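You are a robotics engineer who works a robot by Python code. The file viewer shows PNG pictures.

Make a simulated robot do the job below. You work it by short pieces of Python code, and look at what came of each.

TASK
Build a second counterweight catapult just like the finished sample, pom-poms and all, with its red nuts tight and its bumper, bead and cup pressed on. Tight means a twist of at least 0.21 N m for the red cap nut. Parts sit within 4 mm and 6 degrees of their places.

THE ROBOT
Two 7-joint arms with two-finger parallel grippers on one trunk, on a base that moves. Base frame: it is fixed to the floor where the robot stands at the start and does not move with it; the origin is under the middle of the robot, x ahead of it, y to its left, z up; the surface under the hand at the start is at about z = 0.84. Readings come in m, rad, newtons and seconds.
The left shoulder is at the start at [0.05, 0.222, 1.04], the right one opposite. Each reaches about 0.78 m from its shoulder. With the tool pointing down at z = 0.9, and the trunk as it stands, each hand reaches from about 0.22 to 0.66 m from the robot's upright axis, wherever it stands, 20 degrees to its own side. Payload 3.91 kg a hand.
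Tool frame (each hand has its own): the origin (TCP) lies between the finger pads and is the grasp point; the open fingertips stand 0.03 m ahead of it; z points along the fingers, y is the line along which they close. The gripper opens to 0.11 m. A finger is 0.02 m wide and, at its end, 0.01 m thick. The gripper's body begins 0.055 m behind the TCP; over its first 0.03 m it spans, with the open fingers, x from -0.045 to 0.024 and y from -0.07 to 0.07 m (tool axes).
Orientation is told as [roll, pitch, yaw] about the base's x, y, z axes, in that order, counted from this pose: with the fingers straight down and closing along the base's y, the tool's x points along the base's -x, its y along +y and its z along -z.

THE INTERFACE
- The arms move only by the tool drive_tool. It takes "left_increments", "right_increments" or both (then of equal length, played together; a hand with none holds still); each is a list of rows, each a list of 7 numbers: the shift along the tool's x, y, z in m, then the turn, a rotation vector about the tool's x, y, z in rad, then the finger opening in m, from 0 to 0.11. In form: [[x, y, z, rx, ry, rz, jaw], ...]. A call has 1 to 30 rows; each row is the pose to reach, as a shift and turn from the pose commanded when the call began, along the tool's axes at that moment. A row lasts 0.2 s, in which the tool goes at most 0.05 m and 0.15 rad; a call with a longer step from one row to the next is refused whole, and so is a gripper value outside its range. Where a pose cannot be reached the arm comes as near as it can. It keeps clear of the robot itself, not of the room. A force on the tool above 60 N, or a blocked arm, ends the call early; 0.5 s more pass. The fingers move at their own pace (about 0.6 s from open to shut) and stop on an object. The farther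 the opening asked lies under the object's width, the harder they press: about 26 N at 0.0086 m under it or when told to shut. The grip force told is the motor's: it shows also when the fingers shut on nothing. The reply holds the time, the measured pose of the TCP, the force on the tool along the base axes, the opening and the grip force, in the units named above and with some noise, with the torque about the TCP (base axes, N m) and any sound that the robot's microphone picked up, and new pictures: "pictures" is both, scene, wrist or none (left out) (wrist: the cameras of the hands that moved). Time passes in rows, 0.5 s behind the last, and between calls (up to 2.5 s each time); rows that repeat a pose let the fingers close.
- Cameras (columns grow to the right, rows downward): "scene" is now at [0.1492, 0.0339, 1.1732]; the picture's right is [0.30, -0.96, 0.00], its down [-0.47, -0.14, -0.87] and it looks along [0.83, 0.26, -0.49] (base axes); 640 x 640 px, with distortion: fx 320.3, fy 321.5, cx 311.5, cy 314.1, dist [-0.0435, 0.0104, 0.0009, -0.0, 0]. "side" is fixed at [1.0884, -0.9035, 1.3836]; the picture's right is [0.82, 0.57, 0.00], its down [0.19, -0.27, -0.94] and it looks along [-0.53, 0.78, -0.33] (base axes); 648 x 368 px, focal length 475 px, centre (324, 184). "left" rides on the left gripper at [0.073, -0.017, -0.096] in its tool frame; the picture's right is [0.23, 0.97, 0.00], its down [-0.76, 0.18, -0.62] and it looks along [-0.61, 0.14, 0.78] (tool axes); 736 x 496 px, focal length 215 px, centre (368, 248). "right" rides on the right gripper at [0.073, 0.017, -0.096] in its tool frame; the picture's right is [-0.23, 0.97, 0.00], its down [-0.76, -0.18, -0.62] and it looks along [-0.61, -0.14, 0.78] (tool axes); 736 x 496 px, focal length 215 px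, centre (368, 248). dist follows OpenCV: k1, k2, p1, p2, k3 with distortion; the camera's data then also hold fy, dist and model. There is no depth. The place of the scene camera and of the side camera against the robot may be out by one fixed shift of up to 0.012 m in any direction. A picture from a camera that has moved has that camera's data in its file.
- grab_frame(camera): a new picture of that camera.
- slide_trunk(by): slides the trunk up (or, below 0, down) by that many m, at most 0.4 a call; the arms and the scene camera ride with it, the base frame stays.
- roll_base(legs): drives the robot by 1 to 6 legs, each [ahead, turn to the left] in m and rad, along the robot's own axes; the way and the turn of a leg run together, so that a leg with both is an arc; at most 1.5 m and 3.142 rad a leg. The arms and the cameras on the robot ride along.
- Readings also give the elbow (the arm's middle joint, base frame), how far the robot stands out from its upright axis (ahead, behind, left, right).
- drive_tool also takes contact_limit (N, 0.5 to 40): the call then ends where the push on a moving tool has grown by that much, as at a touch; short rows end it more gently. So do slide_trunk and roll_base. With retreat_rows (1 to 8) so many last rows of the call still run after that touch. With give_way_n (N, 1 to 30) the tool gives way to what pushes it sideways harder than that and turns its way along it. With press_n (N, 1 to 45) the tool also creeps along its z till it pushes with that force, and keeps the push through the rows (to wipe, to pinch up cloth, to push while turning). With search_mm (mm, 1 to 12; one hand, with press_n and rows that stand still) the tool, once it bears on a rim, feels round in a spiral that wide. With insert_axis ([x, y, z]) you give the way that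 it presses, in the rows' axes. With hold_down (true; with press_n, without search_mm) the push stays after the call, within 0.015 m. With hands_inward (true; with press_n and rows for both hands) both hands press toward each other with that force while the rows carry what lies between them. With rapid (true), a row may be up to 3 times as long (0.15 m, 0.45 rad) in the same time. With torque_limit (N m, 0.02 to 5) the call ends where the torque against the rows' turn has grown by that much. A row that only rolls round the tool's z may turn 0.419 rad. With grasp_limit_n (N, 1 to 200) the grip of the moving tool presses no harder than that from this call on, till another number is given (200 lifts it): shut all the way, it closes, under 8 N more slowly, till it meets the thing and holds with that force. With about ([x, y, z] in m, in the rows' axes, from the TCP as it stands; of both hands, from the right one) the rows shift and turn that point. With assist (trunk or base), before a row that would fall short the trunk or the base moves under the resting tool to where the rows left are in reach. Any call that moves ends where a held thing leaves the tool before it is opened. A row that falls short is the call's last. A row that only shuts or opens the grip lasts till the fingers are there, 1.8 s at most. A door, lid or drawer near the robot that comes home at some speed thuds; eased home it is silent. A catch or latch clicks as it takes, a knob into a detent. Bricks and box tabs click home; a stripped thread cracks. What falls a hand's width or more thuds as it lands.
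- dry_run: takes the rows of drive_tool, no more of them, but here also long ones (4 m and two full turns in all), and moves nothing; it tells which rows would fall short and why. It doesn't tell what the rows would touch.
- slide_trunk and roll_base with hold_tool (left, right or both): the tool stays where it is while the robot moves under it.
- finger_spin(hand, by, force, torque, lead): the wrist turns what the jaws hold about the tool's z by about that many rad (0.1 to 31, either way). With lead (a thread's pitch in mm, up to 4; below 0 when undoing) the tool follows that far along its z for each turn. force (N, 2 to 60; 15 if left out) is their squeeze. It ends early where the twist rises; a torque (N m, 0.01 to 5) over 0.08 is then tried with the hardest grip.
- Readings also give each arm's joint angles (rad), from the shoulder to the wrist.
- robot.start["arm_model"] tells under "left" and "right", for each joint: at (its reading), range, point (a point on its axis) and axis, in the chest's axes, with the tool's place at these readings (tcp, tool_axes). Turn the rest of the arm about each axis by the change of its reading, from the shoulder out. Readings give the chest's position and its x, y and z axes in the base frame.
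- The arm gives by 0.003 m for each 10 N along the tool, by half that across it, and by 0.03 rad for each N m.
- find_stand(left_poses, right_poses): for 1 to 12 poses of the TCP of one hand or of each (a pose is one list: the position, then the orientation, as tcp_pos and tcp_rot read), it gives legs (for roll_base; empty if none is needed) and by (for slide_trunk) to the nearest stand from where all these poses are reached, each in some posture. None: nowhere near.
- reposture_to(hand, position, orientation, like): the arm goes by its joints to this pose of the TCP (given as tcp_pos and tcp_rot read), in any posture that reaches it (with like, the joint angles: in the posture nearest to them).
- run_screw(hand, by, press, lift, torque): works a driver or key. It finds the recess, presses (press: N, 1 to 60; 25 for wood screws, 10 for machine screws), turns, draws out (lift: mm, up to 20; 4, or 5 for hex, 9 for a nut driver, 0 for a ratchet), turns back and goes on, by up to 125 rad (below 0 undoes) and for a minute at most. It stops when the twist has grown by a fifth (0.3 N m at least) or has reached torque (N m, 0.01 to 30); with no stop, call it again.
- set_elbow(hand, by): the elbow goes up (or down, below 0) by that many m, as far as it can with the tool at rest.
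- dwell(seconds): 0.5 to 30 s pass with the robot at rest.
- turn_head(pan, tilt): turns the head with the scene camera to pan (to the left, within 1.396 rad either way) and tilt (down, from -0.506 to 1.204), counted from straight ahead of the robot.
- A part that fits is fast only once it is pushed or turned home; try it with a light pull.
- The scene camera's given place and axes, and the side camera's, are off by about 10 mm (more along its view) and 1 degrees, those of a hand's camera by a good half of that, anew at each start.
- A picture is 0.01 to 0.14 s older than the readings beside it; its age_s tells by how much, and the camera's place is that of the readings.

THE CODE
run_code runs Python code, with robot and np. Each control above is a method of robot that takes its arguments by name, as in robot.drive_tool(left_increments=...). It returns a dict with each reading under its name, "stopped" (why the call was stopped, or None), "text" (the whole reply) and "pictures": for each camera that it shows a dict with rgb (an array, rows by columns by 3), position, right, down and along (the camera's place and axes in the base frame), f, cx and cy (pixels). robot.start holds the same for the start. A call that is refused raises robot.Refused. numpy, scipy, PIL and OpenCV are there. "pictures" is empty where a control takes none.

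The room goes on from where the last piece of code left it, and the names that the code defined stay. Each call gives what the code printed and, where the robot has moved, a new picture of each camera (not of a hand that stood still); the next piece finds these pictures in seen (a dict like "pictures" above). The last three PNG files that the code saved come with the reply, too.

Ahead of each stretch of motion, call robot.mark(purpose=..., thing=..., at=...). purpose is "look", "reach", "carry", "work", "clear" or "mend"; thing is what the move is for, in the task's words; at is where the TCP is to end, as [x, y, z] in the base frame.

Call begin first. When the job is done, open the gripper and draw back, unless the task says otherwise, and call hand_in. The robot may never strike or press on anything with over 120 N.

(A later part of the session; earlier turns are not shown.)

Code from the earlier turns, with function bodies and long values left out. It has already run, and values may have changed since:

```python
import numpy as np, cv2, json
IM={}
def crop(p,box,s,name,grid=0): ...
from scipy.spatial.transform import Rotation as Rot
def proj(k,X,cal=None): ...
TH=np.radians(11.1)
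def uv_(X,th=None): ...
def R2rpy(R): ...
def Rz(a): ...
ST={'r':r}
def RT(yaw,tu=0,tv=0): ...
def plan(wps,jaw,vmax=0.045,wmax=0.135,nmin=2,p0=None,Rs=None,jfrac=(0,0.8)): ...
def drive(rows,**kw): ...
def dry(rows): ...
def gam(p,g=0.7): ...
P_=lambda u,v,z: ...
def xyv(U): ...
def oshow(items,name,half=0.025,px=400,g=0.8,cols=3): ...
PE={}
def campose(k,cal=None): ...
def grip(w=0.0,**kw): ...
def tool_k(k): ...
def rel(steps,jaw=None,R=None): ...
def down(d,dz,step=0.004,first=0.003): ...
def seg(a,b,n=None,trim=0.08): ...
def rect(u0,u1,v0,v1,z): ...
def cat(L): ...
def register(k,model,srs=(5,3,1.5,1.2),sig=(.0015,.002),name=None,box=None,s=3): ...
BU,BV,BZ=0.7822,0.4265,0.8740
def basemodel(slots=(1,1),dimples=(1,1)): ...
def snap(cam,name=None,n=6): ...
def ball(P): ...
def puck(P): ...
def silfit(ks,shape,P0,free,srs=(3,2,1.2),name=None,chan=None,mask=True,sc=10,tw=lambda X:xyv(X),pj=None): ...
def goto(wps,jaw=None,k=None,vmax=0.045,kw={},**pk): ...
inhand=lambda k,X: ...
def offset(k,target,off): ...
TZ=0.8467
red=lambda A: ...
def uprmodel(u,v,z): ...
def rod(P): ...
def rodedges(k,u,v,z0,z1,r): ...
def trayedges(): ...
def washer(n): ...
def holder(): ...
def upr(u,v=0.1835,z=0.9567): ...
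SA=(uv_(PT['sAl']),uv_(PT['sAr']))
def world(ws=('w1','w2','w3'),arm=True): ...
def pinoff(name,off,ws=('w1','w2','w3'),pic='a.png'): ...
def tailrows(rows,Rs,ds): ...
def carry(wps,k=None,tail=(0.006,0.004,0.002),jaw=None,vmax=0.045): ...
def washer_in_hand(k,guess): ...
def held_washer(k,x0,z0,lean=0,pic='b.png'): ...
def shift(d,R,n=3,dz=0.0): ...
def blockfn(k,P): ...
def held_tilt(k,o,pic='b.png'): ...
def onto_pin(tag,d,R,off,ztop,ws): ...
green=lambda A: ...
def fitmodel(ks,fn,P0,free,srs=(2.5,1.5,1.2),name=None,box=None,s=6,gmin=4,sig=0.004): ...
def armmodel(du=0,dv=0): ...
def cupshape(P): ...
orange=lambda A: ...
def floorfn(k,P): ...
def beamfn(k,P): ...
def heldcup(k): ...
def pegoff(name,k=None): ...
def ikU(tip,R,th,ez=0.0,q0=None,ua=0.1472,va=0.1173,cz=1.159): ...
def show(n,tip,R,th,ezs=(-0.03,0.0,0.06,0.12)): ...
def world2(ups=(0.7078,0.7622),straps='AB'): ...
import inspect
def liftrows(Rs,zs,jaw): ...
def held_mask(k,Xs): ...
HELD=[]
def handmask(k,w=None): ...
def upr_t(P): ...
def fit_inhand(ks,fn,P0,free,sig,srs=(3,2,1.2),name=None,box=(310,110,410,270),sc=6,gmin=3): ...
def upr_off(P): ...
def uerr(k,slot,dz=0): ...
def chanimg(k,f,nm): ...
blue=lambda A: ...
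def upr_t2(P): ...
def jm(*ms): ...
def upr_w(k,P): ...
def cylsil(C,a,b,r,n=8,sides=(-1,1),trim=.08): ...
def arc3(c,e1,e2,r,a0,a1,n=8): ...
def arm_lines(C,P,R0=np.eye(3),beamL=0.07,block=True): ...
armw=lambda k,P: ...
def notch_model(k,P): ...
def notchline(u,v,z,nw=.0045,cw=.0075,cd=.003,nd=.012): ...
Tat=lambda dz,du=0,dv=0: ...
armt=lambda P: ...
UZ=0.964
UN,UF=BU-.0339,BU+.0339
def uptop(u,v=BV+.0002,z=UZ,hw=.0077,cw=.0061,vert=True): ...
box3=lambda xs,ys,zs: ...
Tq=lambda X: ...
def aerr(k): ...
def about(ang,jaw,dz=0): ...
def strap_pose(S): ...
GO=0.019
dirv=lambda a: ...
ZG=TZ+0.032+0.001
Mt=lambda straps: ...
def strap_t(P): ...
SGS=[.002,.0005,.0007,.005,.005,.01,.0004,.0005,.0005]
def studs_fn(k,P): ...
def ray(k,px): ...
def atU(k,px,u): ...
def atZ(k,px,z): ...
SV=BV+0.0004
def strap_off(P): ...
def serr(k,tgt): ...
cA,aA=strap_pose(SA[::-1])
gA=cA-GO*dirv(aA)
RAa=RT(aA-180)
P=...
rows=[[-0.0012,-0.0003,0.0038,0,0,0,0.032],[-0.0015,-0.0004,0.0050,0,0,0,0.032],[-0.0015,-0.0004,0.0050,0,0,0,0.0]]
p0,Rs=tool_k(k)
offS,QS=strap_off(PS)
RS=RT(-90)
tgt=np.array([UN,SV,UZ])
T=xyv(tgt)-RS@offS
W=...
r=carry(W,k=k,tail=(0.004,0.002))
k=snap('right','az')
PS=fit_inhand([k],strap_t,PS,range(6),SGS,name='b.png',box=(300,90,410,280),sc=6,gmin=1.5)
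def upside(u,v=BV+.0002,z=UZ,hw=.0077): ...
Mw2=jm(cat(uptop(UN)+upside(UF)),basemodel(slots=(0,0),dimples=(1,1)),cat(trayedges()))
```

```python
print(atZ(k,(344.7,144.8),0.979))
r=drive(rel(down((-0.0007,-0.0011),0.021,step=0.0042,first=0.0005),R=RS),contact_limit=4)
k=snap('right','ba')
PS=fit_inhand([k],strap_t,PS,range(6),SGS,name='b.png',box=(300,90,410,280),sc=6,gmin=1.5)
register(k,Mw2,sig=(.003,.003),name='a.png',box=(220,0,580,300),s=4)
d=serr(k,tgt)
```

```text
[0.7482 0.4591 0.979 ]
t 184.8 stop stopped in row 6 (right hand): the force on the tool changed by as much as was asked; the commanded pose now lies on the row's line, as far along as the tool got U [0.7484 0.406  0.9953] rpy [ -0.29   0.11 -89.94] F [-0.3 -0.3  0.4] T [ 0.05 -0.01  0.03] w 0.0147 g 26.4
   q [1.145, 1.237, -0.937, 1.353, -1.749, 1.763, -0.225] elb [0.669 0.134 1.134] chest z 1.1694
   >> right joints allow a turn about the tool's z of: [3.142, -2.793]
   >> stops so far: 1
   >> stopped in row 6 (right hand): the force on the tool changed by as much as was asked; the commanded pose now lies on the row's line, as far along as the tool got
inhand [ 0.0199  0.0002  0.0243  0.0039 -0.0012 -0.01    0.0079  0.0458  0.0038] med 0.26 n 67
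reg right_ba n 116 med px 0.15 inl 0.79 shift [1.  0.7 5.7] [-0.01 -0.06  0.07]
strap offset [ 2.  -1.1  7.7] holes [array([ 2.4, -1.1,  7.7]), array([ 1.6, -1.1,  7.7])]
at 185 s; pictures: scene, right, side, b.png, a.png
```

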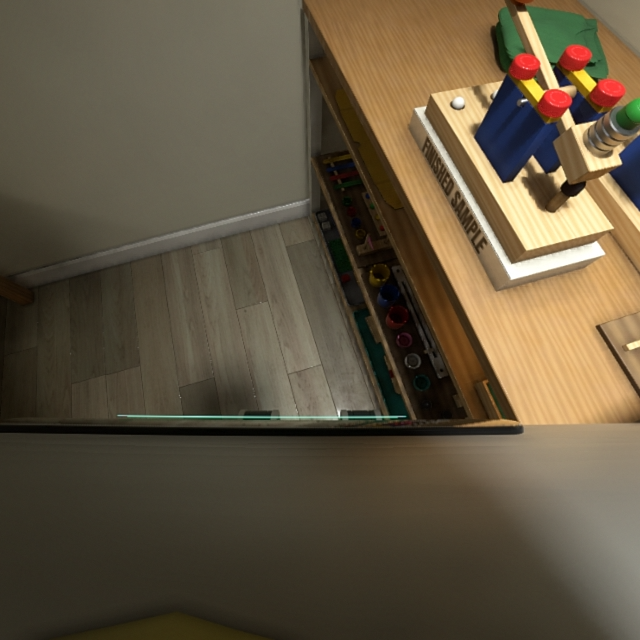

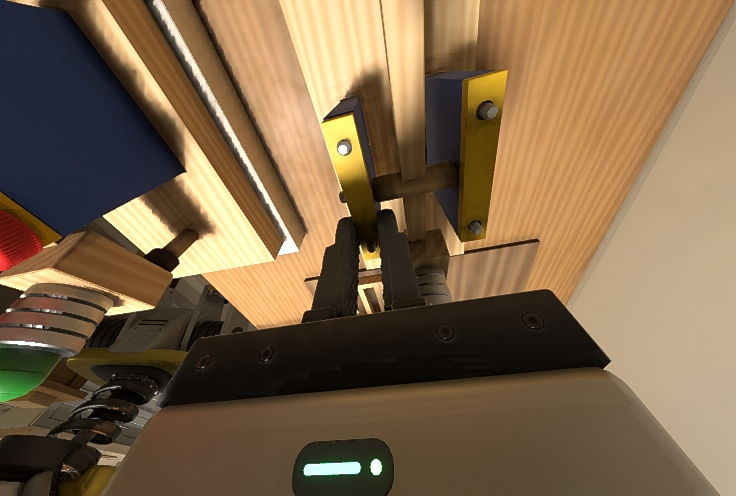

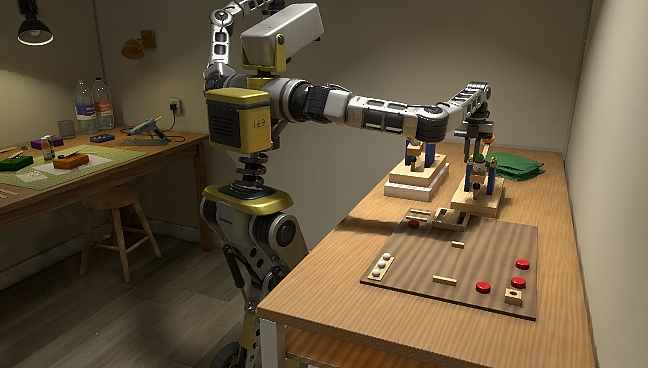

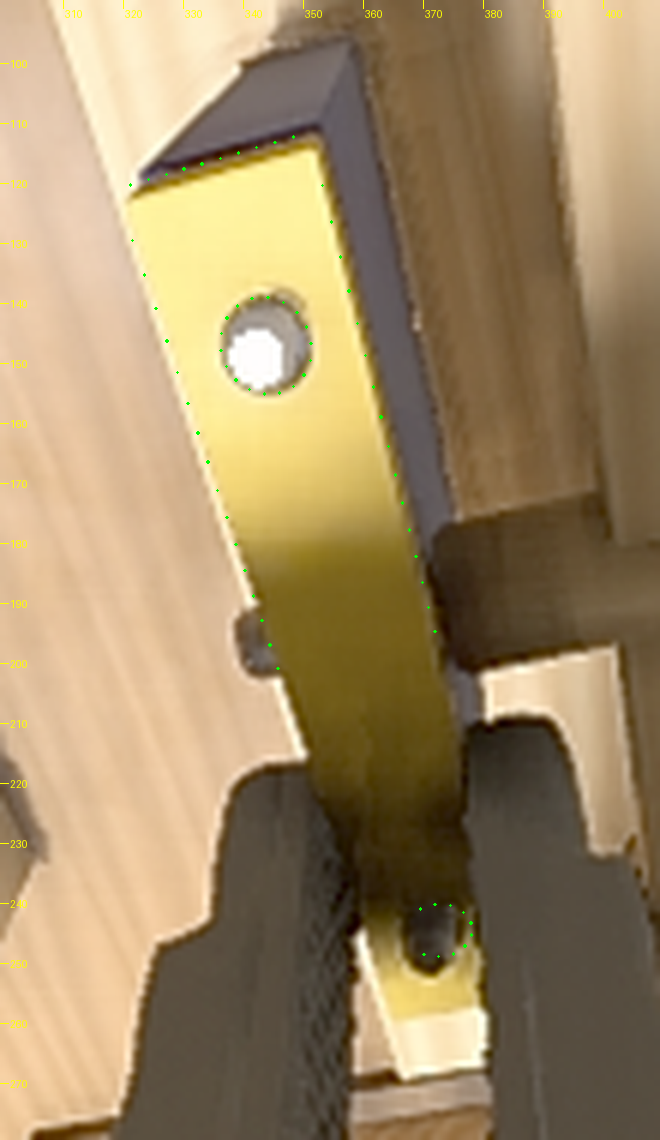

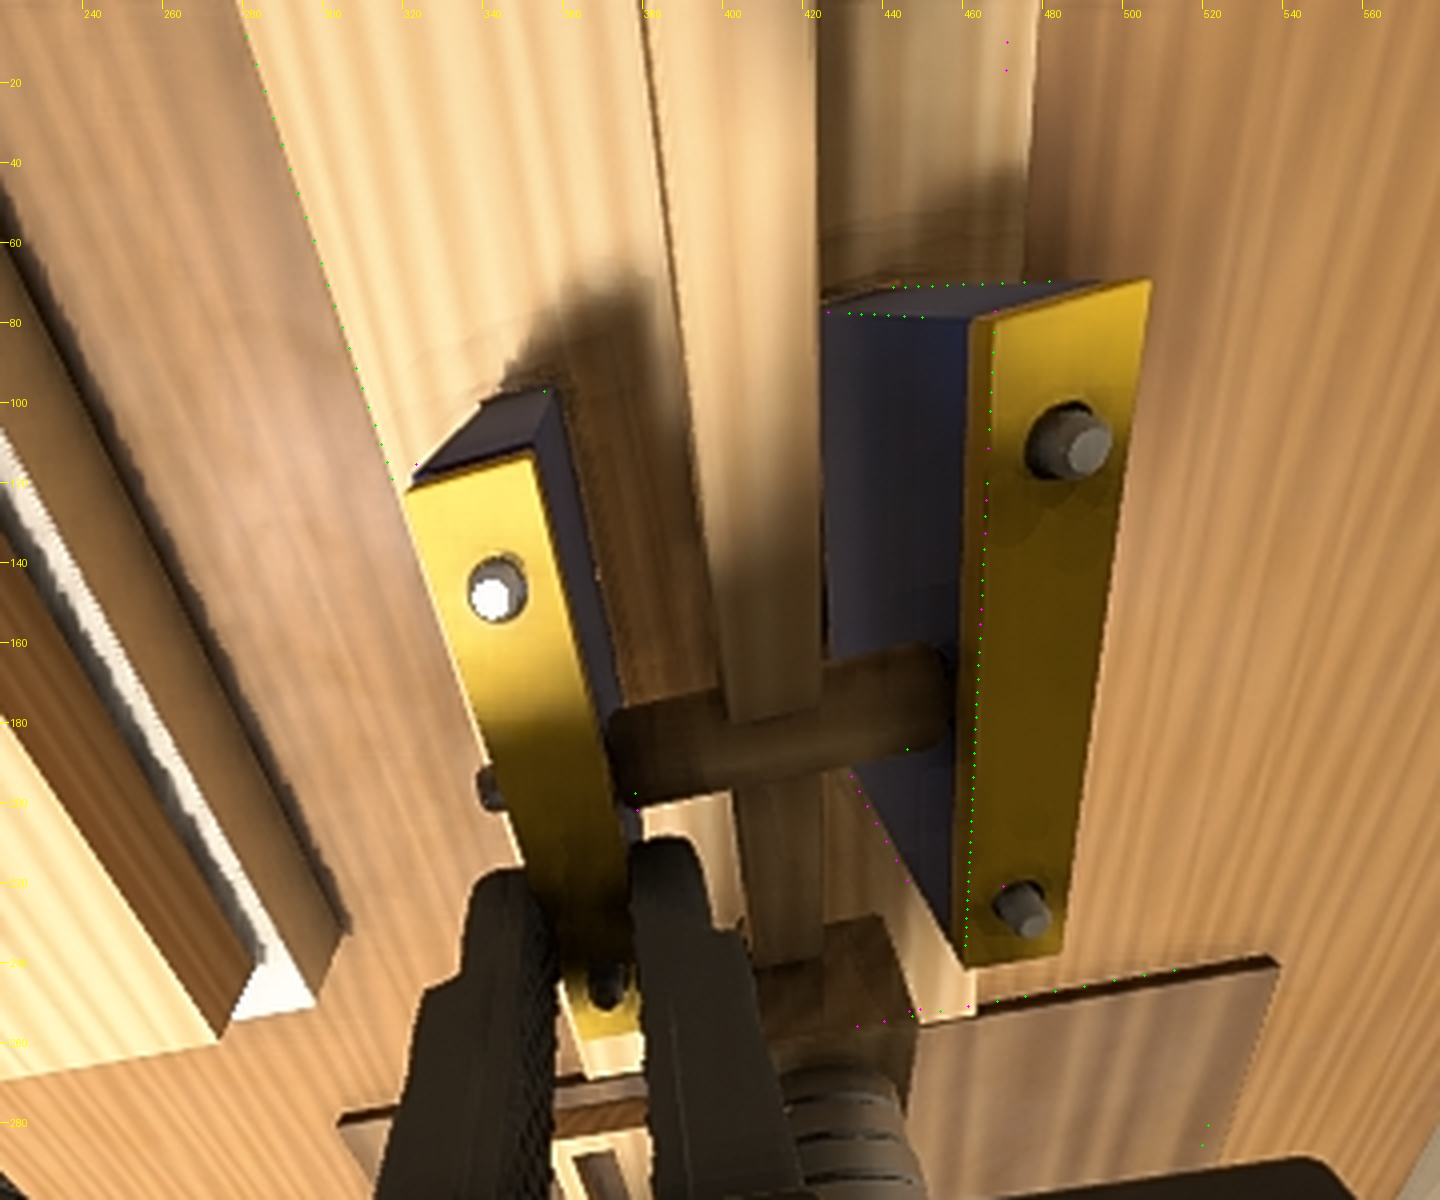

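```python
ALPHA=np.radians(13.5); AX=np.array([BU,BV,0.960]); QARM=Rot.from_rotvec([ALPHA,0,0]).as_matrix(); I3=np.eye(3)
def obox(lo,hi,o=np.zeros(3),Q=I3): return (np.array(lo,float),np.array(hi,float),o,Q)
NUTS_ON=[]
def occluders():
    B=[obox((BU-.0647,BV-.1494,.84),(BU+.0647,BV+.1494,BZ))]
    for u in (UN,UF): B.append(obox((u-.0077,BV-.045,BZ),(u+.0077,BV+.045,UZ+.008)))
    B+=[obox((-.007,-.054,-.006),(.007,.172,.005),AX,QARM),obox((-.0207,-.109,-.006),(.0207,-.054,.023),AX,QARM),obox((-.016,-.093,.02),(.016,-.061,.078),AX,QARM),
        obox((-.024,-.0075,-.0075),(.024,.0075,.0075),AX,QARM),obox((-.046,-.004,-.004),(.046,.004,.004),AX,QARM),obox((-.02,.116,.005),(.02,.157,.03),AX,QARM)]
    for u,v in NUTS_ON: B.append(obox((u-.015,v-.015,UZ+.008),(u+.015,v+.015,UZ+.022)))
    return B
def visible(k,M,marg=0.0012):
    X,D=M; C=uv_(campose(k)[0]); ok=np.ones(len(X),bool)
    for lo,hi,o,Q in occluders():
        a=(X-o)@Q; c=(C-o)@Q; own=np.all((a>lo-.0006)&(a<hi+.0006),axis=1)
        m=np.where(own,-.0005,marg)[:,None]; d=c-a; d[np.abs(d)<1e-9]=1e-9
        t1=(lo-m-a)/d; t2=(hi+m-a)/d; tn=np.minimum(t1,t2).max(1); tf=np.maximum(t1,t2).min(1)
        ok&=~((tn<tf)&(tf>0.012)&(tn<1))
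    return X[ok],D[ok]
STZ=UZ+0.008; STC={UN:(UN,SV),UF:(UF,SV)}
def asm(k,straps=True):
    L=upside(UN)+upside(UF)
    if straps:
        for u in (UN,UF):
            c=STC[u]; L+=rect(c[0]-.0076,c[0]+.0076,c[1]-.045,c[1]+.045,STZ)
    return visible(k,jm(cat(L),basemodel(slots=(0,0)),cat(trayedges())))
def reg2(k,straps=True,name=None,box=(140,0,580,300),s=3.3):
    PE.pop(k,None); PE[k]=np.r_[xyv((0.0002,0.0011,-0.0014)),0,0,0.002]
    register(k,asm(k,straps),srs=(3,2,1.2),sig=(.002,.003),name=name,box=box,s=s)
reg2(k,straps=False,name='a.png'); d=serr(k,tgt)
HELD[:]=[]
NP={'n1':np.array([0.645,0.1134]),'n2':np.array([0.932,-0.014]),'n3':np.array([0.9273,-0.1046]),'n4':np.array([0.860,-0.156])}
ZN=TZ+0.005+0.032
p0,Rs=tool_k(k); Rn=RT(-90)
W=[(p0+[0,0,0.04],Rs),(P_(0.738,0.365,1.062),Rn),(P_(0.70,0.26,1.045),Rn),(P_(0.650,0.128,0.96),Rn),(P_(*NP['n1'],0.92),Rn),(P_(*NP['n1'],ZN+0.004),Rn)]
ST['jaw']=0.025; rows=plan(W,0.046,p0=p0,Rs=Rs,jfrac=(0.4,0.75)); ST['jaw']=0.0
for row in rows: print(np.round(uv_(p0+Rs@np.array(row[:3])),4),round(row[6],3))
d=dry(rows)
```

```text
reg right_ba n 85 med px 0.15 inl 0.94 shift [-0.2  1.3 -2. ] [-0.08  0.07  0.08]
strap offset [ 0.5 -0.7  0.2] holes [array([ 0.9, -0.7,  0.2]), array([ 0.1, -0.7,  0.1])]
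[0.7489 0.4064 1.0104] 0.025
[0.7485 0.4049 1.0413] 0.025
[0.7396 0.3706 1.0614] 0.025
[0.7269 0.331  1.0596] 0.025
[0.7124 0.2926 1.0528] 0.025
[0.698  0.2546 1.0435] 0.025
[0.6841 0.2178 1.0297] 0.033
[0.6707 0.1831 1.011 ] 0.038
[0.6586 0.1513 0.987 ] 0.046
[0.6491 0.1255 0.9559] 0.046
[0.645  0.1134 0.921 ] 0.046
[0.645  0.1134 0.8974] 0.046
[0.645  0.1134 0.8877] 0.046
dry: 13 every row is in reach
at 185 s; pictures: scene, side, a.png
```

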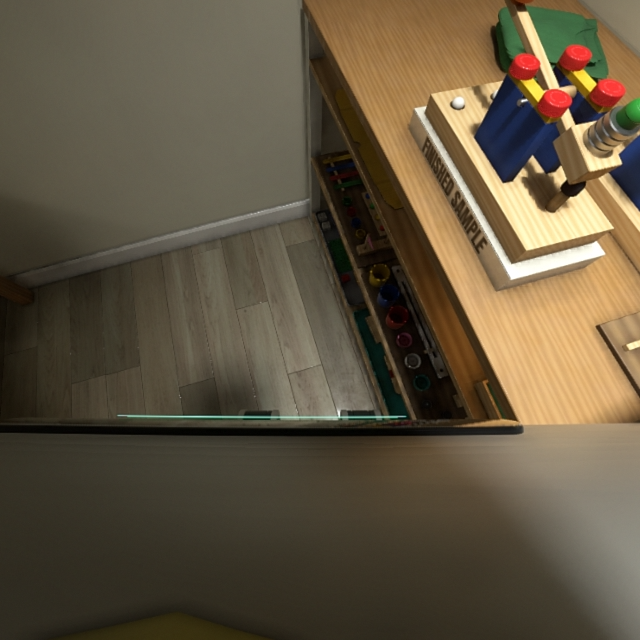

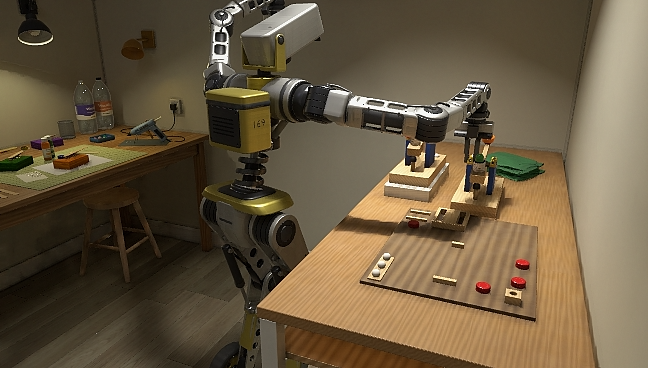

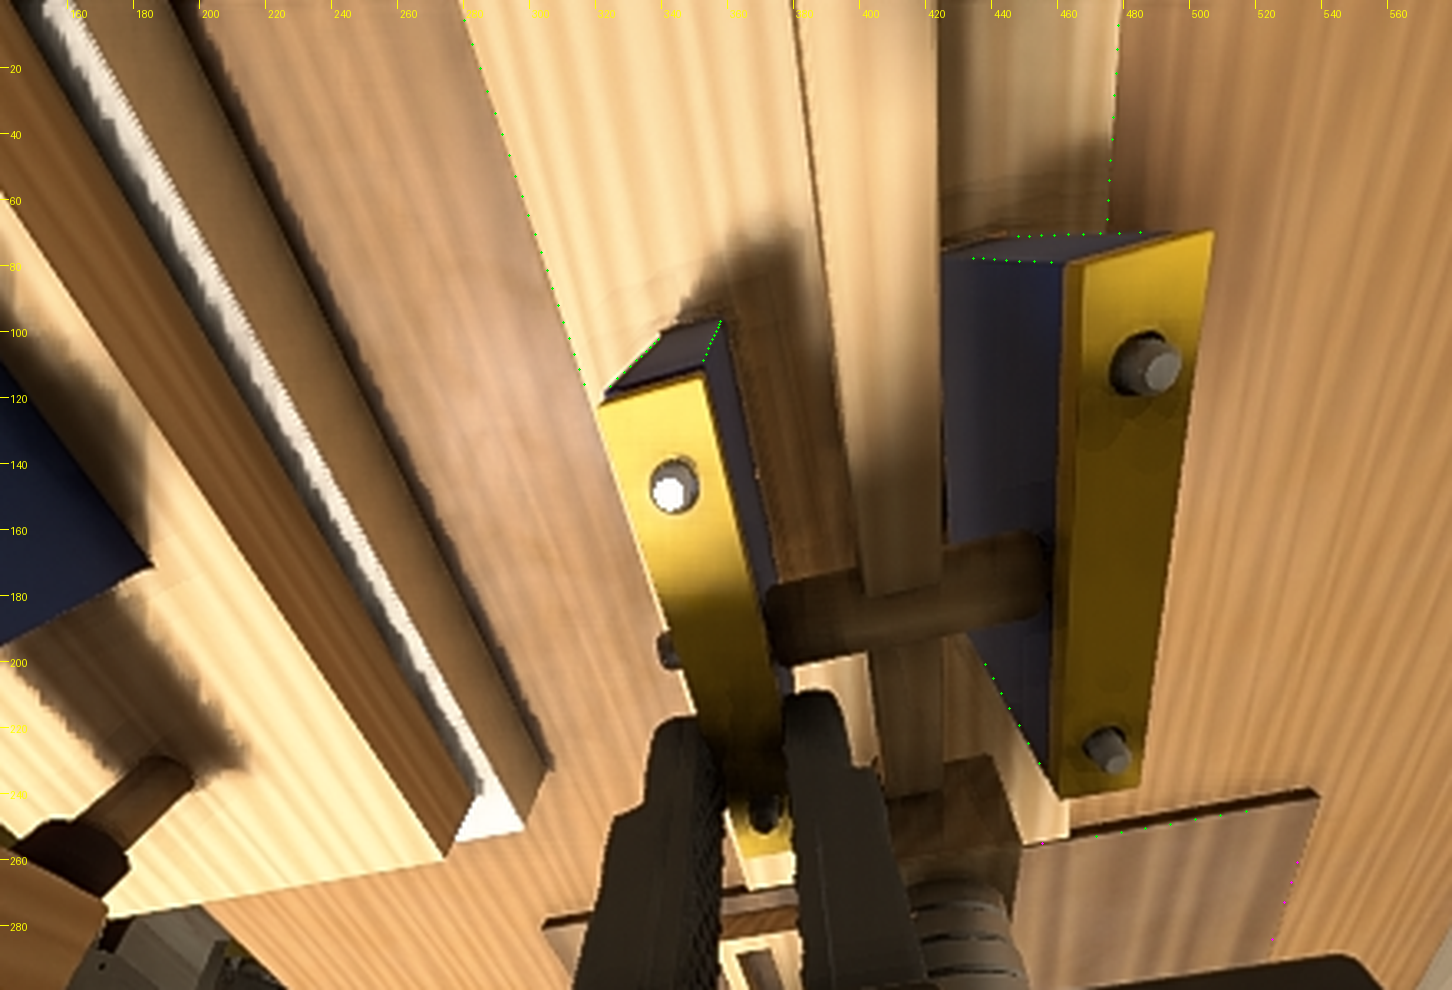

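```python
robot.mark(purpose="clear",thing="second yellow strap",at=list(map(float,p0)))
r=grip(0.025)
robot.mark(purpose="reach",thing="red nut",at=list(map(float,P_(*NP['n1'],ZN))))
r=drive(rows)
k=snap('right','bb')
register(k,Mt([]),sig=(.002,.003),name='a.png',box=(100,0,700,330),s=2.4)
d=offset(k,(*NP['n1'],ZN),np.zeros(3))
crop(gam(IM[k],.6),(310,170,430,270),9,'b.png',10)
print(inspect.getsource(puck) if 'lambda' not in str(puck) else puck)
```

```text
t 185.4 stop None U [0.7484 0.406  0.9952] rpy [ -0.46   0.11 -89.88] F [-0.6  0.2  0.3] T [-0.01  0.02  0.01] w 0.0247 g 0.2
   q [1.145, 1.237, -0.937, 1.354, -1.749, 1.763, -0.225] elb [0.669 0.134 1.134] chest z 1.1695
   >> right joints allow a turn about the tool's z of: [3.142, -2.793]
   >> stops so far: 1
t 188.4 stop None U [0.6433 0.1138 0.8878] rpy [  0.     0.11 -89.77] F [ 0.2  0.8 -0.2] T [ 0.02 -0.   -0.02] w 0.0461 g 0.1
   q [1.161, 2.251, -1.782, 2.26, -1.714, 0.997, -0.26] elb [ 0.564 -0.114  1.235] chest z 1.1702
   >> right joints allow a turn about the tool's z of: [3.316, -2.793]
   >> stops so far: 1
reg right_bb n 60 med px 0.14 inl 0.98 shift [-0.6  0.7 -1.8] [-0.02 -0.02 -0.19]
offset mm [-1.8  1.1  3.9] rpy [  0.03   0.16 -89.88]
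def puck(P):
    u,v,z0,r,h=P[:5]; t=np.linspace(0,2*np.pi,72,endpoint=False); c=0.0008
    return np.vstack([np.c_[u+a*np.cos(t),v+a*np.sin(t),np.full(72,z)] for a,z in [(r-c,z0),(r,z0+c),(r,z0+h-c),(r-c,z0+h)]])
at 188 s; pictures: scene, right, side, a.png, b.png
```

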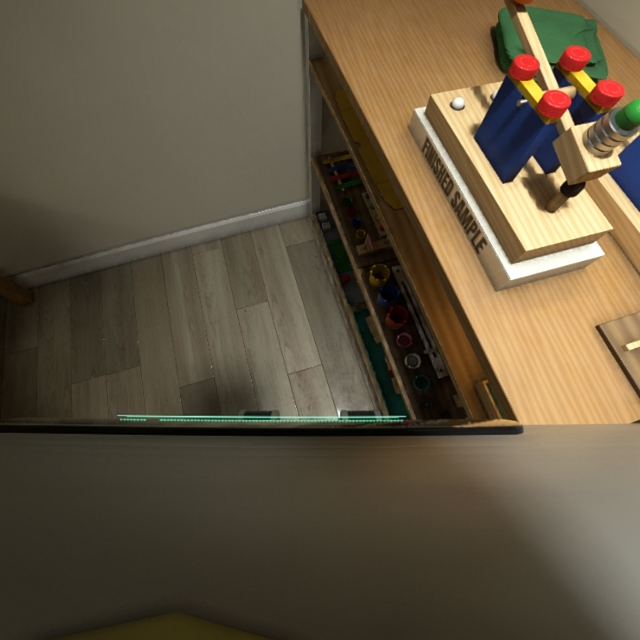

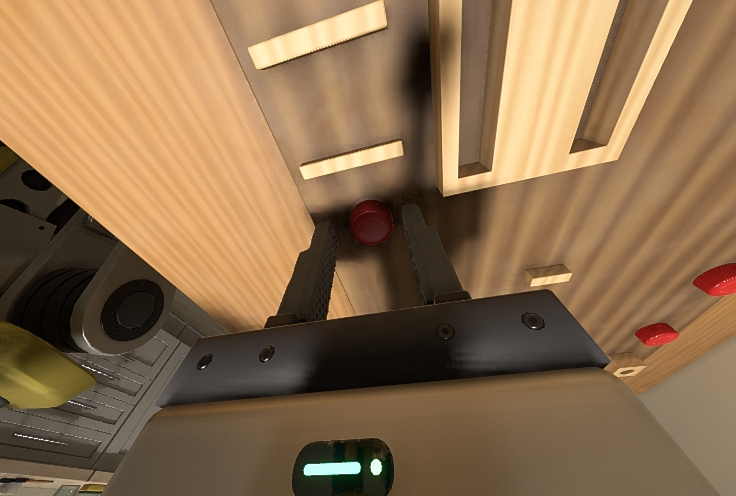

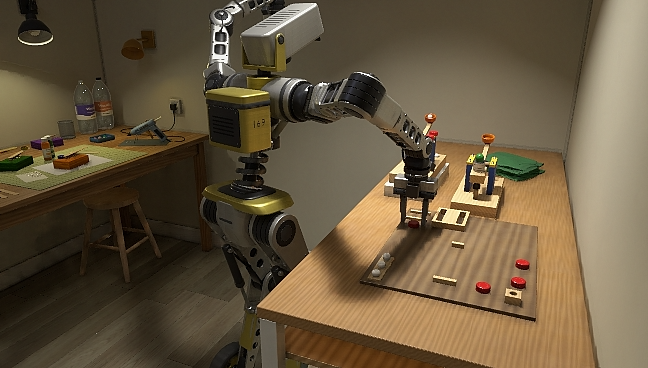

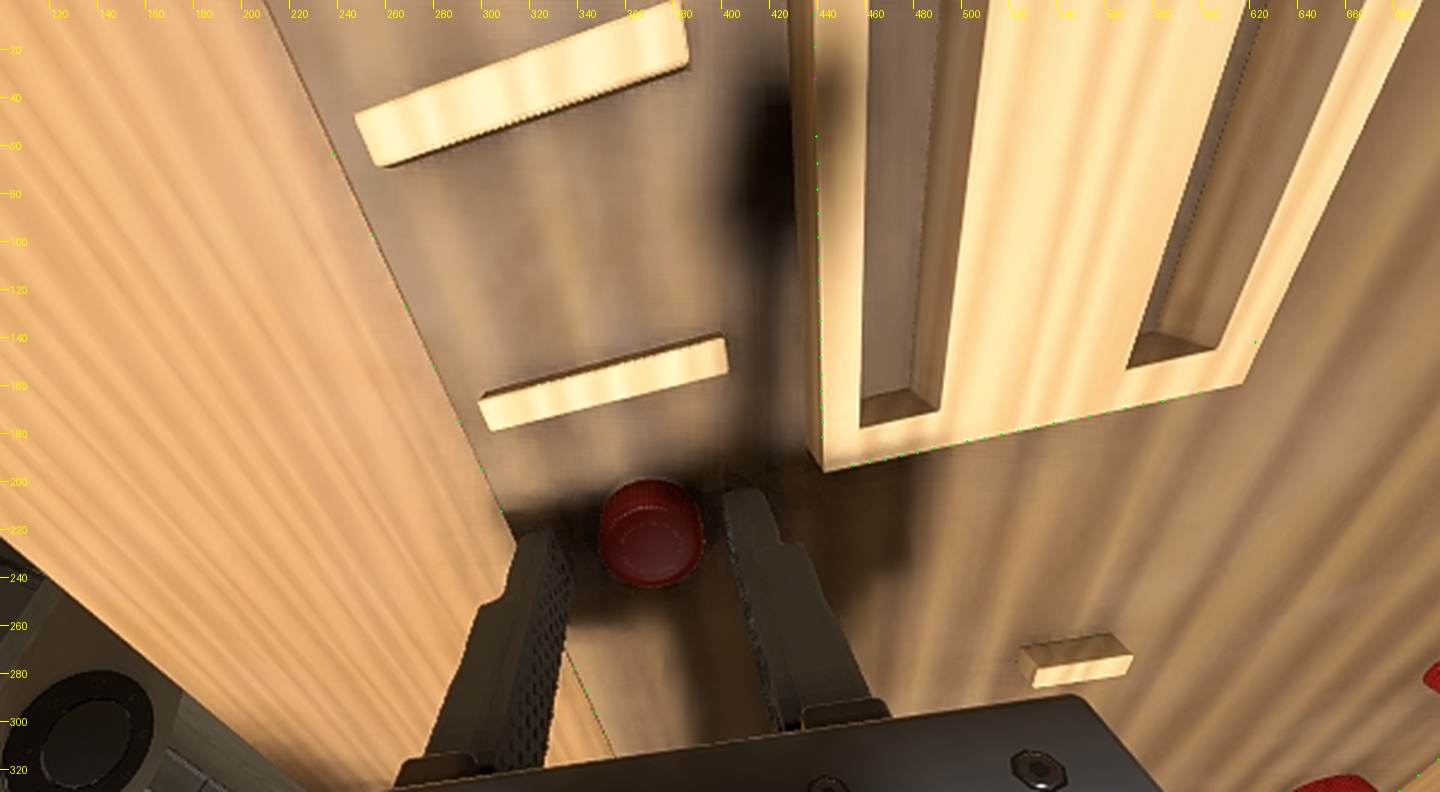

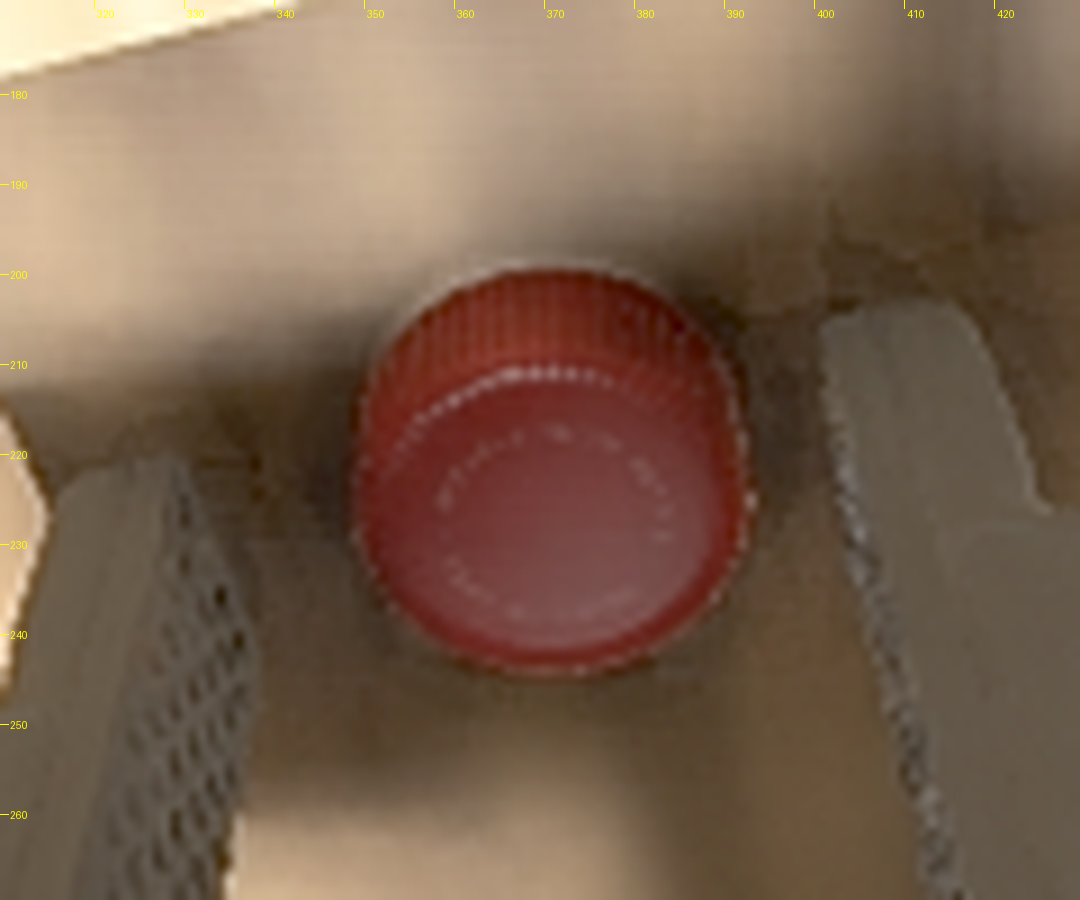

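```python
def nutshape(P):
    u,v,z0,r,h=P[:5]; t=np.linspace(0,2*np.pi,72,endpoint=False); c=0.0015
    return np.vstack([np.c_[u+a*np.cos(t),v+a*np.sin(t),np.full(72,z)] for a,z in [(r-.0002,z0),(r,z0+.0005),(r,z0+h-c),(r-.3*c,z0+h-.3*c),(r-c,z0+h)]])
redc=lambda A:(A[...,0]-A[...,1]-0.35*A[...,0])*3
P1=silfit([k],nutshape,[*NP['n1'],TZ,0.0147,0.0125],[0,1,3,4],name='a.png',chan=redc)
P1b=silfit([k],nutshape,P1,[0,1,3,4],srs=(1.5,1.2),name='b.png')
P3=silfit(['right_al','right_am','right_ao'],nutshape,[*NP['n3'],TZ,0.0147,0.0125],[0,1,3,4],chan=redc)
P4=silfit(['right_al','right_am','right_ao'],nutshape,[*NP['n4'],TZ,0.0147,0.0125],[0,1,3,4],chan=redc)
P2=silfit(['right_ac','right_ax'],nutshape,[*NP['n2'],TZ,0.0147,0.0125],[0,1,3,4],chan=redc)
oshow([('right_am',P3[0],P3[1],TZ+P3[4]),('right_an',P3[0],P3[1],TZ+P3[4]),('right_al',P3[0],P3[1],TZ+P3[4])],'c.png',half=0.017,px=480)
```

```text
sil [0.6451 0.114  0.8467 0.0143 0.0133] med 0.15 n 48
sil [0.6451 0.113  0.8467 0.0152 0.0117] med 0.2 n 48
sil [ 0.9264 -0.106   0.8467  0.0149  0.0122] med 0.1 n 144
sil [ 0.8591 -0.1565  0.8467  0.0146  0.0124] med 0.15 n 144
sil [ 0.9321 -0.0141  0.8467  0.0149  0.0118] med 0.06 n 52
at 188 s; pictures: a.png, b.png, c.png
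```

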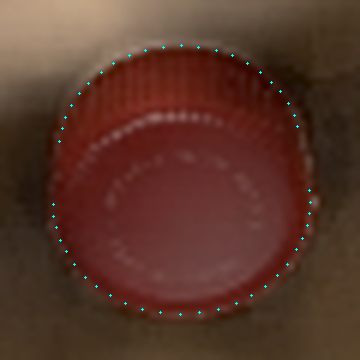

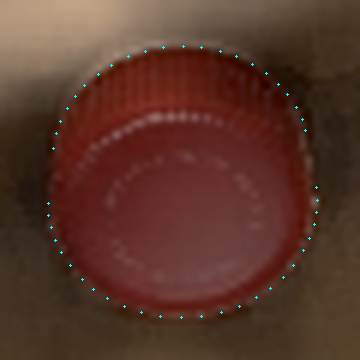

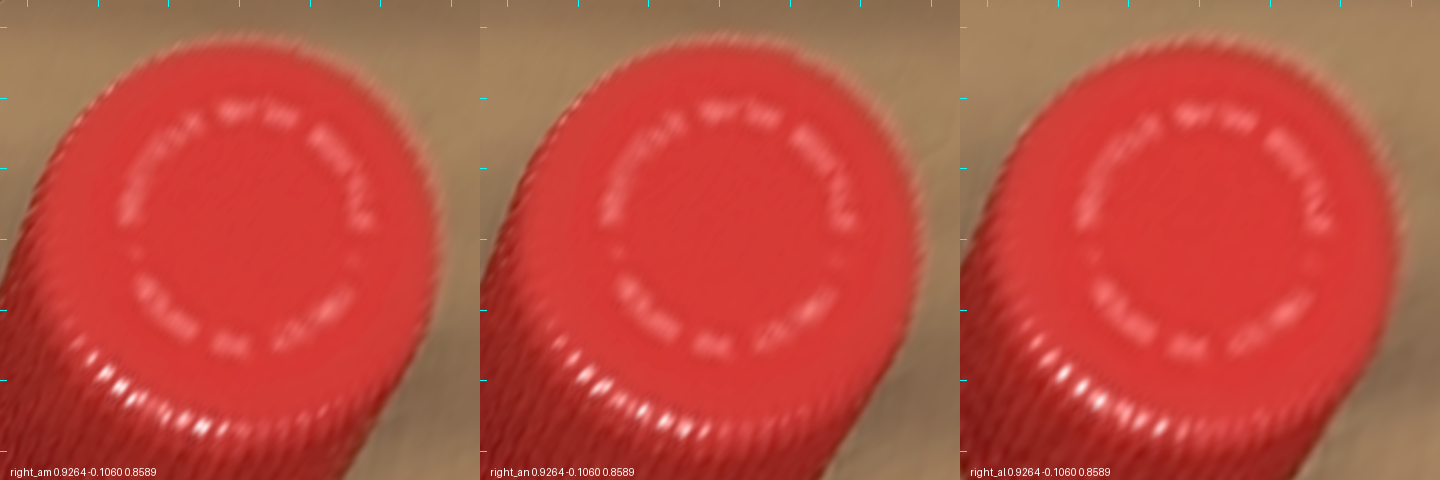

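```python
NP['n1']=np.array([0.6451,0.1135]); NP['n2']=P2[:2].copy(); NP['n3']=P3[:2].copy(); NP['n4']=P4[:2].copy(); NR,NH=0.0148,0.0122
rows=rel([(0.0014,-0.0008,-0.003),(0.0017,-0.001,-0.0039),(0.0017,-0.001,-0.0039)],R=Rn); rows[2][6]=0.0
r=drive(rows)
k=snap('right','bc'); register(k,Mt([]),sig=(.002,.003))
d=offset(k,(*NP['n1'],ZN),np.zeros(3)); p0,Rs=tool_k(k)
def nut_inhand(k,z0,name='b.png',P0=(0,0),free=(0,1)):
    "z0: tool z of the nut's underside"
    return silfit([k],nutshape,[P0[0],P0[1],-z0,NR,NH],list(free),name=name,chan=redc,pj=inhand)
zN=uv_(p0)[2]-TZ
PN=nut_inhand(k,zN)
```

```text
t 190.0 stop None U [0.6464 0.1131 0.883 ] rpy [  0.     0.11 -89.77] F [-0.3 -0.5  0.4] T [ 0.01  0.01 -0.02] w 0.0295 g 25.9
   q [1.161, 2.244, -1.794, 2.243, -1.716, 0.984, -0.267] elb [ 0.567 -0.114  1.235] chest z 1.1702
   >> right joints allow a turn about the tool's z of: [3.316, -2.793]
   >> stops so far: 1
reg right_bc n 68 med px 0.2 inl 0.91 shift [ 0.   1.4 -2.1] [-0.27 -0.05 -0.03]
offset mm [ 1.4 -1.1 -0.9] rpy [ -0.03  -0.1  -89.83]
sil [ 0.0008  0.0001 -0.0361  0.0148  0.0122] med 0.21 n 27
at 190 s; pictures: scene, right, side, b.png
```

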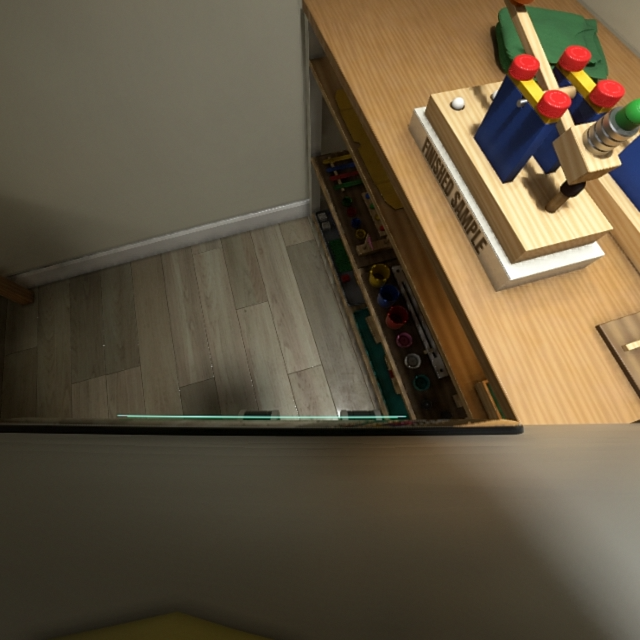

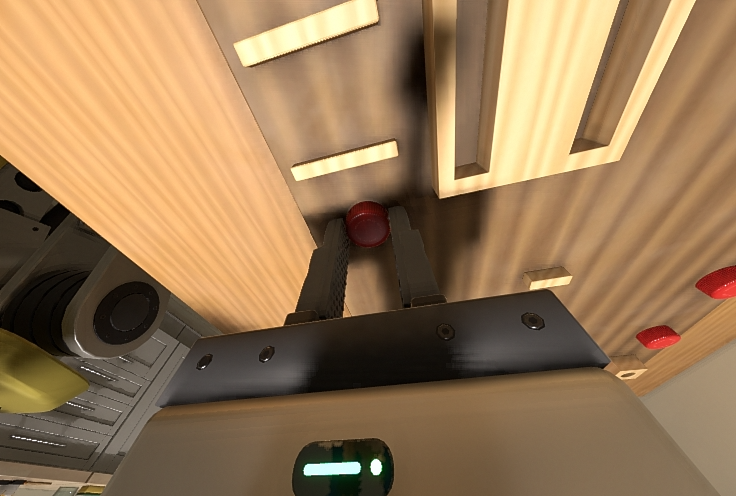

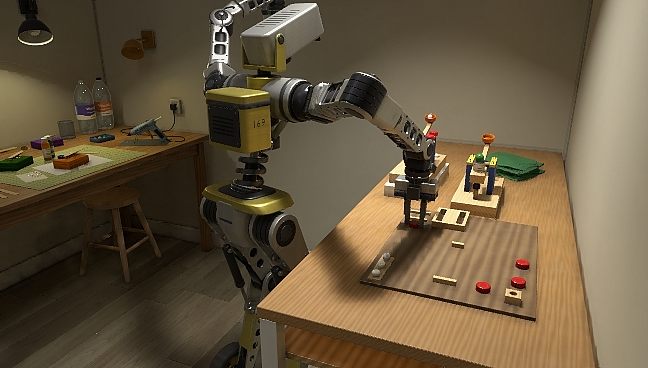

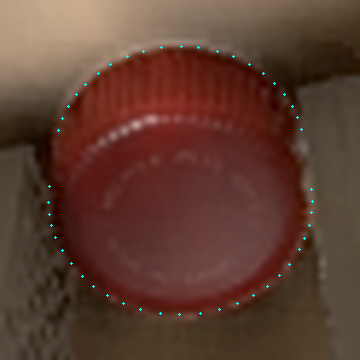

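```python
STUD={'F-':np.array([UF,SV-.032]),'F+':np.array([UF,SV+.032]),'N-':np.array([UN,SV-.032]),'N+':np.array([UN,SV+.032])}; STOP=0.979
offN=np.array([0.0009,0,zN]); st=STUD['F-']; T=P_(*st,STOP)-Rn@offN
robot.mark(purpose="carry",thing="red nut",at=list(map(float,T-[0,0,0.003])))
W=[(p0+xyv((0.003,0.004,0.04)),Rs),(P_(0.735,0.23,1.045),Rn),(P_(0.795,0.335,1.074),Rn),(T+xyv((-0.001,-0.008,0.048)),Rn),(T+[0,0,0.028],Rn),(T+[0,0,0.003],Rn)]
r=carry(W,k=k,tail=(0.004,0.002))
k=snap('right','bd')
tcirc=np.linspace(0,2*np.pi,16,endpoint=False)
def holdnut(z): HELD[:]=[np.vstack([np.c_[.0165*np.cos(tcirc),.0165*np.sin(tcirc),np.full(16,zz)] for zz in (z-.013,z+.001)])]
HELD[:]=[]; PN=nut_inhand(k,zN); holdnut(zN)
reg2(k,name='a.png')
def nerr(k,st):
    p,R=tool_k(k); c=uv_(p+R@np.array([PN[0],PN[1],-PN[2]])); d=c-np.r_[st,STOP]
    print('nut underside vs stud top',np.round(d*1e3,1),'axis vs stud',np.round((uv_(p+R[:,2]*0.03)[:2]-st)*1e3,1),'rpy',np.round(np.degrees(R2rpy(Rz(-TH)@R)),2)); return d
d=nerr(k,st)
```

```text
dry: 15 every row is in reach
t 193.3 stop None U [0.8171 0.3919 1.021 ] rpy [  0.34   0.11 -90.17] F [-0.3 -0.5 -0.4] T [ 0.    0.01 -0.01] w 0.0295 g 25.9
   q [1.216, 1.159, -0.827, 1.03, -1.918, 1.841, -0.501] elb [0.667 0.157 1.136] chest z 1.1722
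   >> right joints allow a turn about the tool's z of: [3.491, -2.443]
   >> stops so far: 1
sil [ 0.0008  0.0002 -0.0361  0.0148  0.0122] med 0.27 n 27
reg right_bd n 209 med px 0.15 inl 0.78 shift [-0.3  2.3 -0.5] [-0.26  0.17  0.09]
nut underside vs stud top [ 1.8 -0.9  6. ] axis vs stud [ 1.7 -1.6] rpy [  0.14  -0.05 -90.21]
at 193 s; pictures: scene, right, side, b.png, a.png
```

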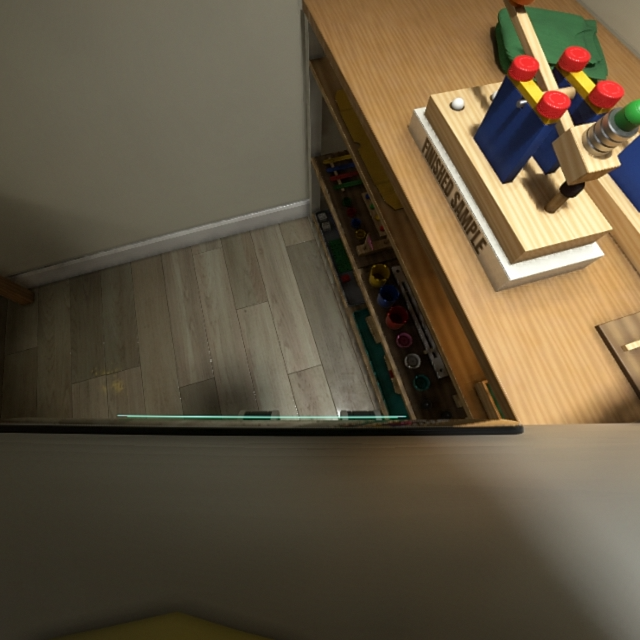

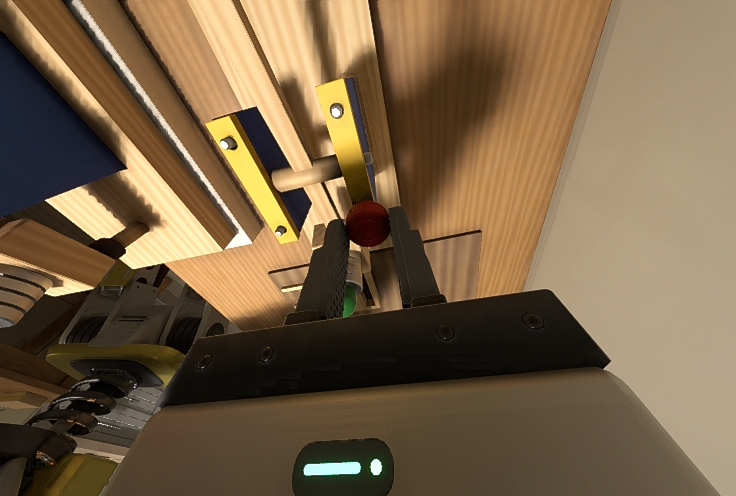

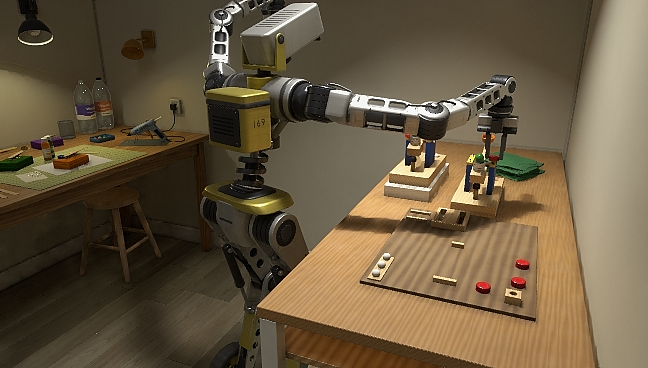

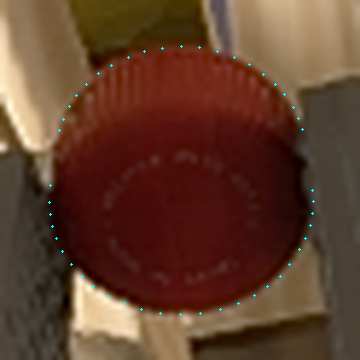

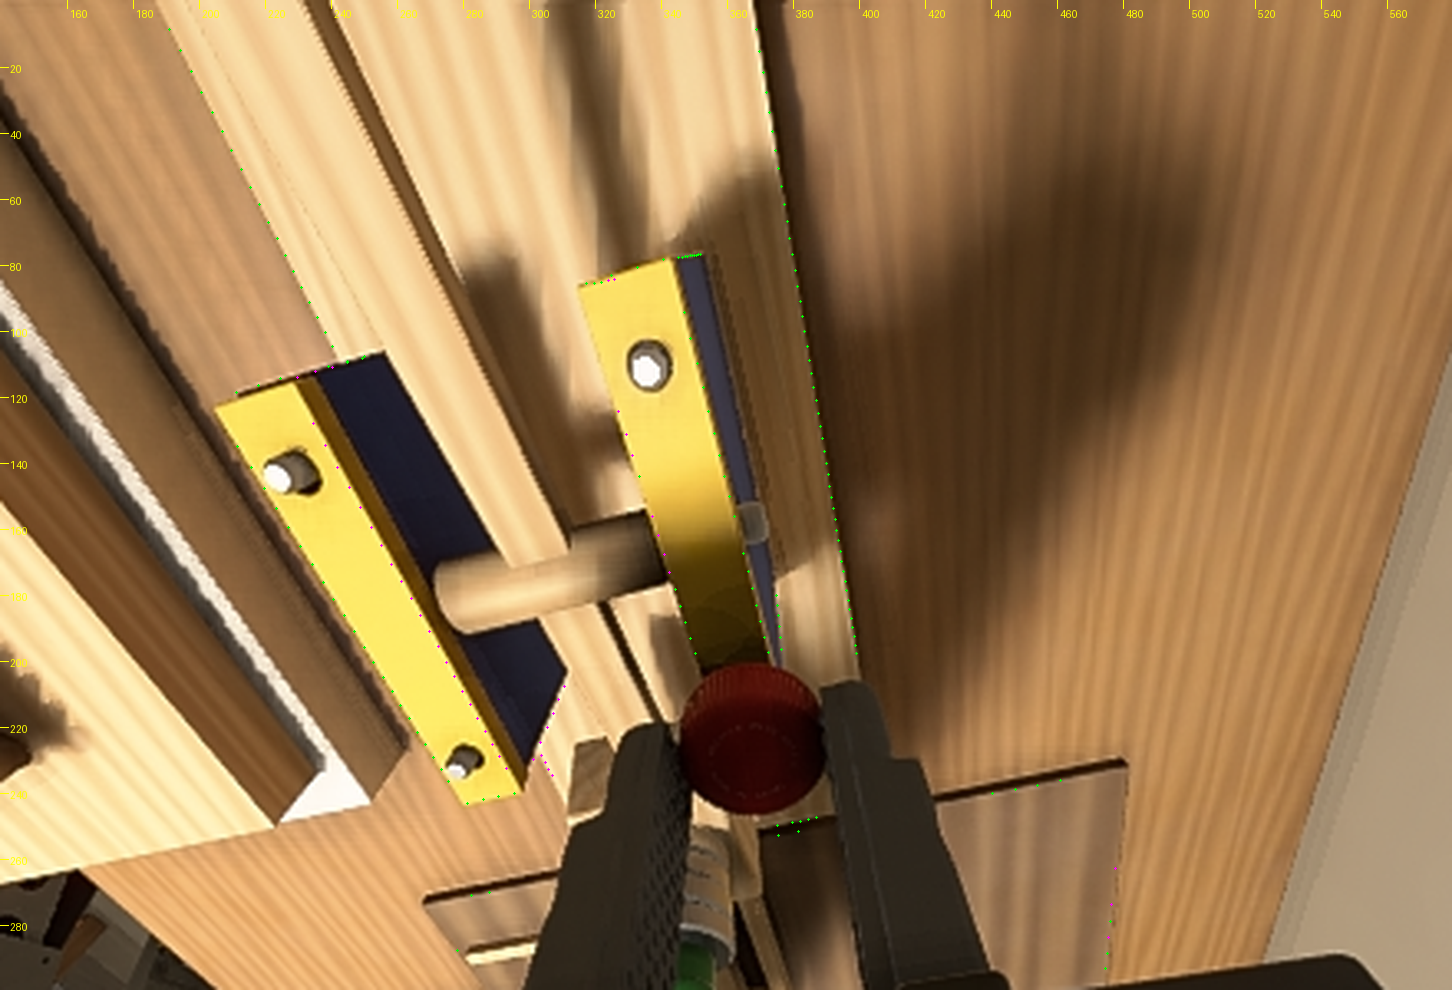

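```python
def studtops(k,names):
    out={}
    for n in names:
        q=proj(k,P_(*STUD[n],STOP)); x,y=np.round(q).astype(int)
        if not(8<x<728 and 8<y<300): continue
        A=IM[k]['rgb'][y-7:y+8,x-7:x+8].astype(float); w=np.clip(A[...,2]-190,0,40)
        if w.sum()<100: print(n,'dim'); continue
        yy,xx=np.mgrid[-7:8,-7:8]; c=(x+(w*xx).sum()/w.sum(),y+(w*yy).sum()/w.sum()); X=atZ(k,c,STOP); out[n]=X[:2]-STUD[n]; print(n,np.round(c,1),np.round(out[n]*1e3,2))
    return out
studtops(k,['F+','N+','N-'])
r=shift(-d[:2]*0.9,Rn,dz=-0.003)
k=snap('right','be'); reg2(k); studtops(k,['F+','N+','N-']); d=nerr(k,st)
```

```text
F+ [335.3 112.1] [-0.07  0.09]
N+ [223.6 144.3] [0.44 0.18]
N- [278.  232.9] [0.54 0.6 ]
t 194.4 stop None U [0.8151 0.3943 1.017 ] rpy [  0.34   0.11 -90.17] F [-1.  -0.7 -0.8] T [-0.   -0.02 -0.01] w 0.0295 g 25.4
   q [1.204, 1.157, -0.827, 1.04, -1.913, 1.833, -0.49] elb [0.666 0.158 1.137] chest z 1.1722
   >> right joints allow a turn about the tool's z of: [3.491, -2.443]
   >> stops so far: 1
reg right_be n 210 med px 0.18 inl 0.8 shift [-0.2  1.6 -1.5] [-0.22  0.15  0.04]
F+ [339.1 115.7] [-0.08 -0.02]
N+ [224.7 148.3] [0.46 0.06]
N- [279.7 237.2] [0.52 0.61]
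nut underside vs stud top [-0.2  0.6  1.7] axis vs stud [-0.4 -0.1] rpy [  0.08  -0.11 -90.22]
at 194 s; pictures: scene, right, side
```

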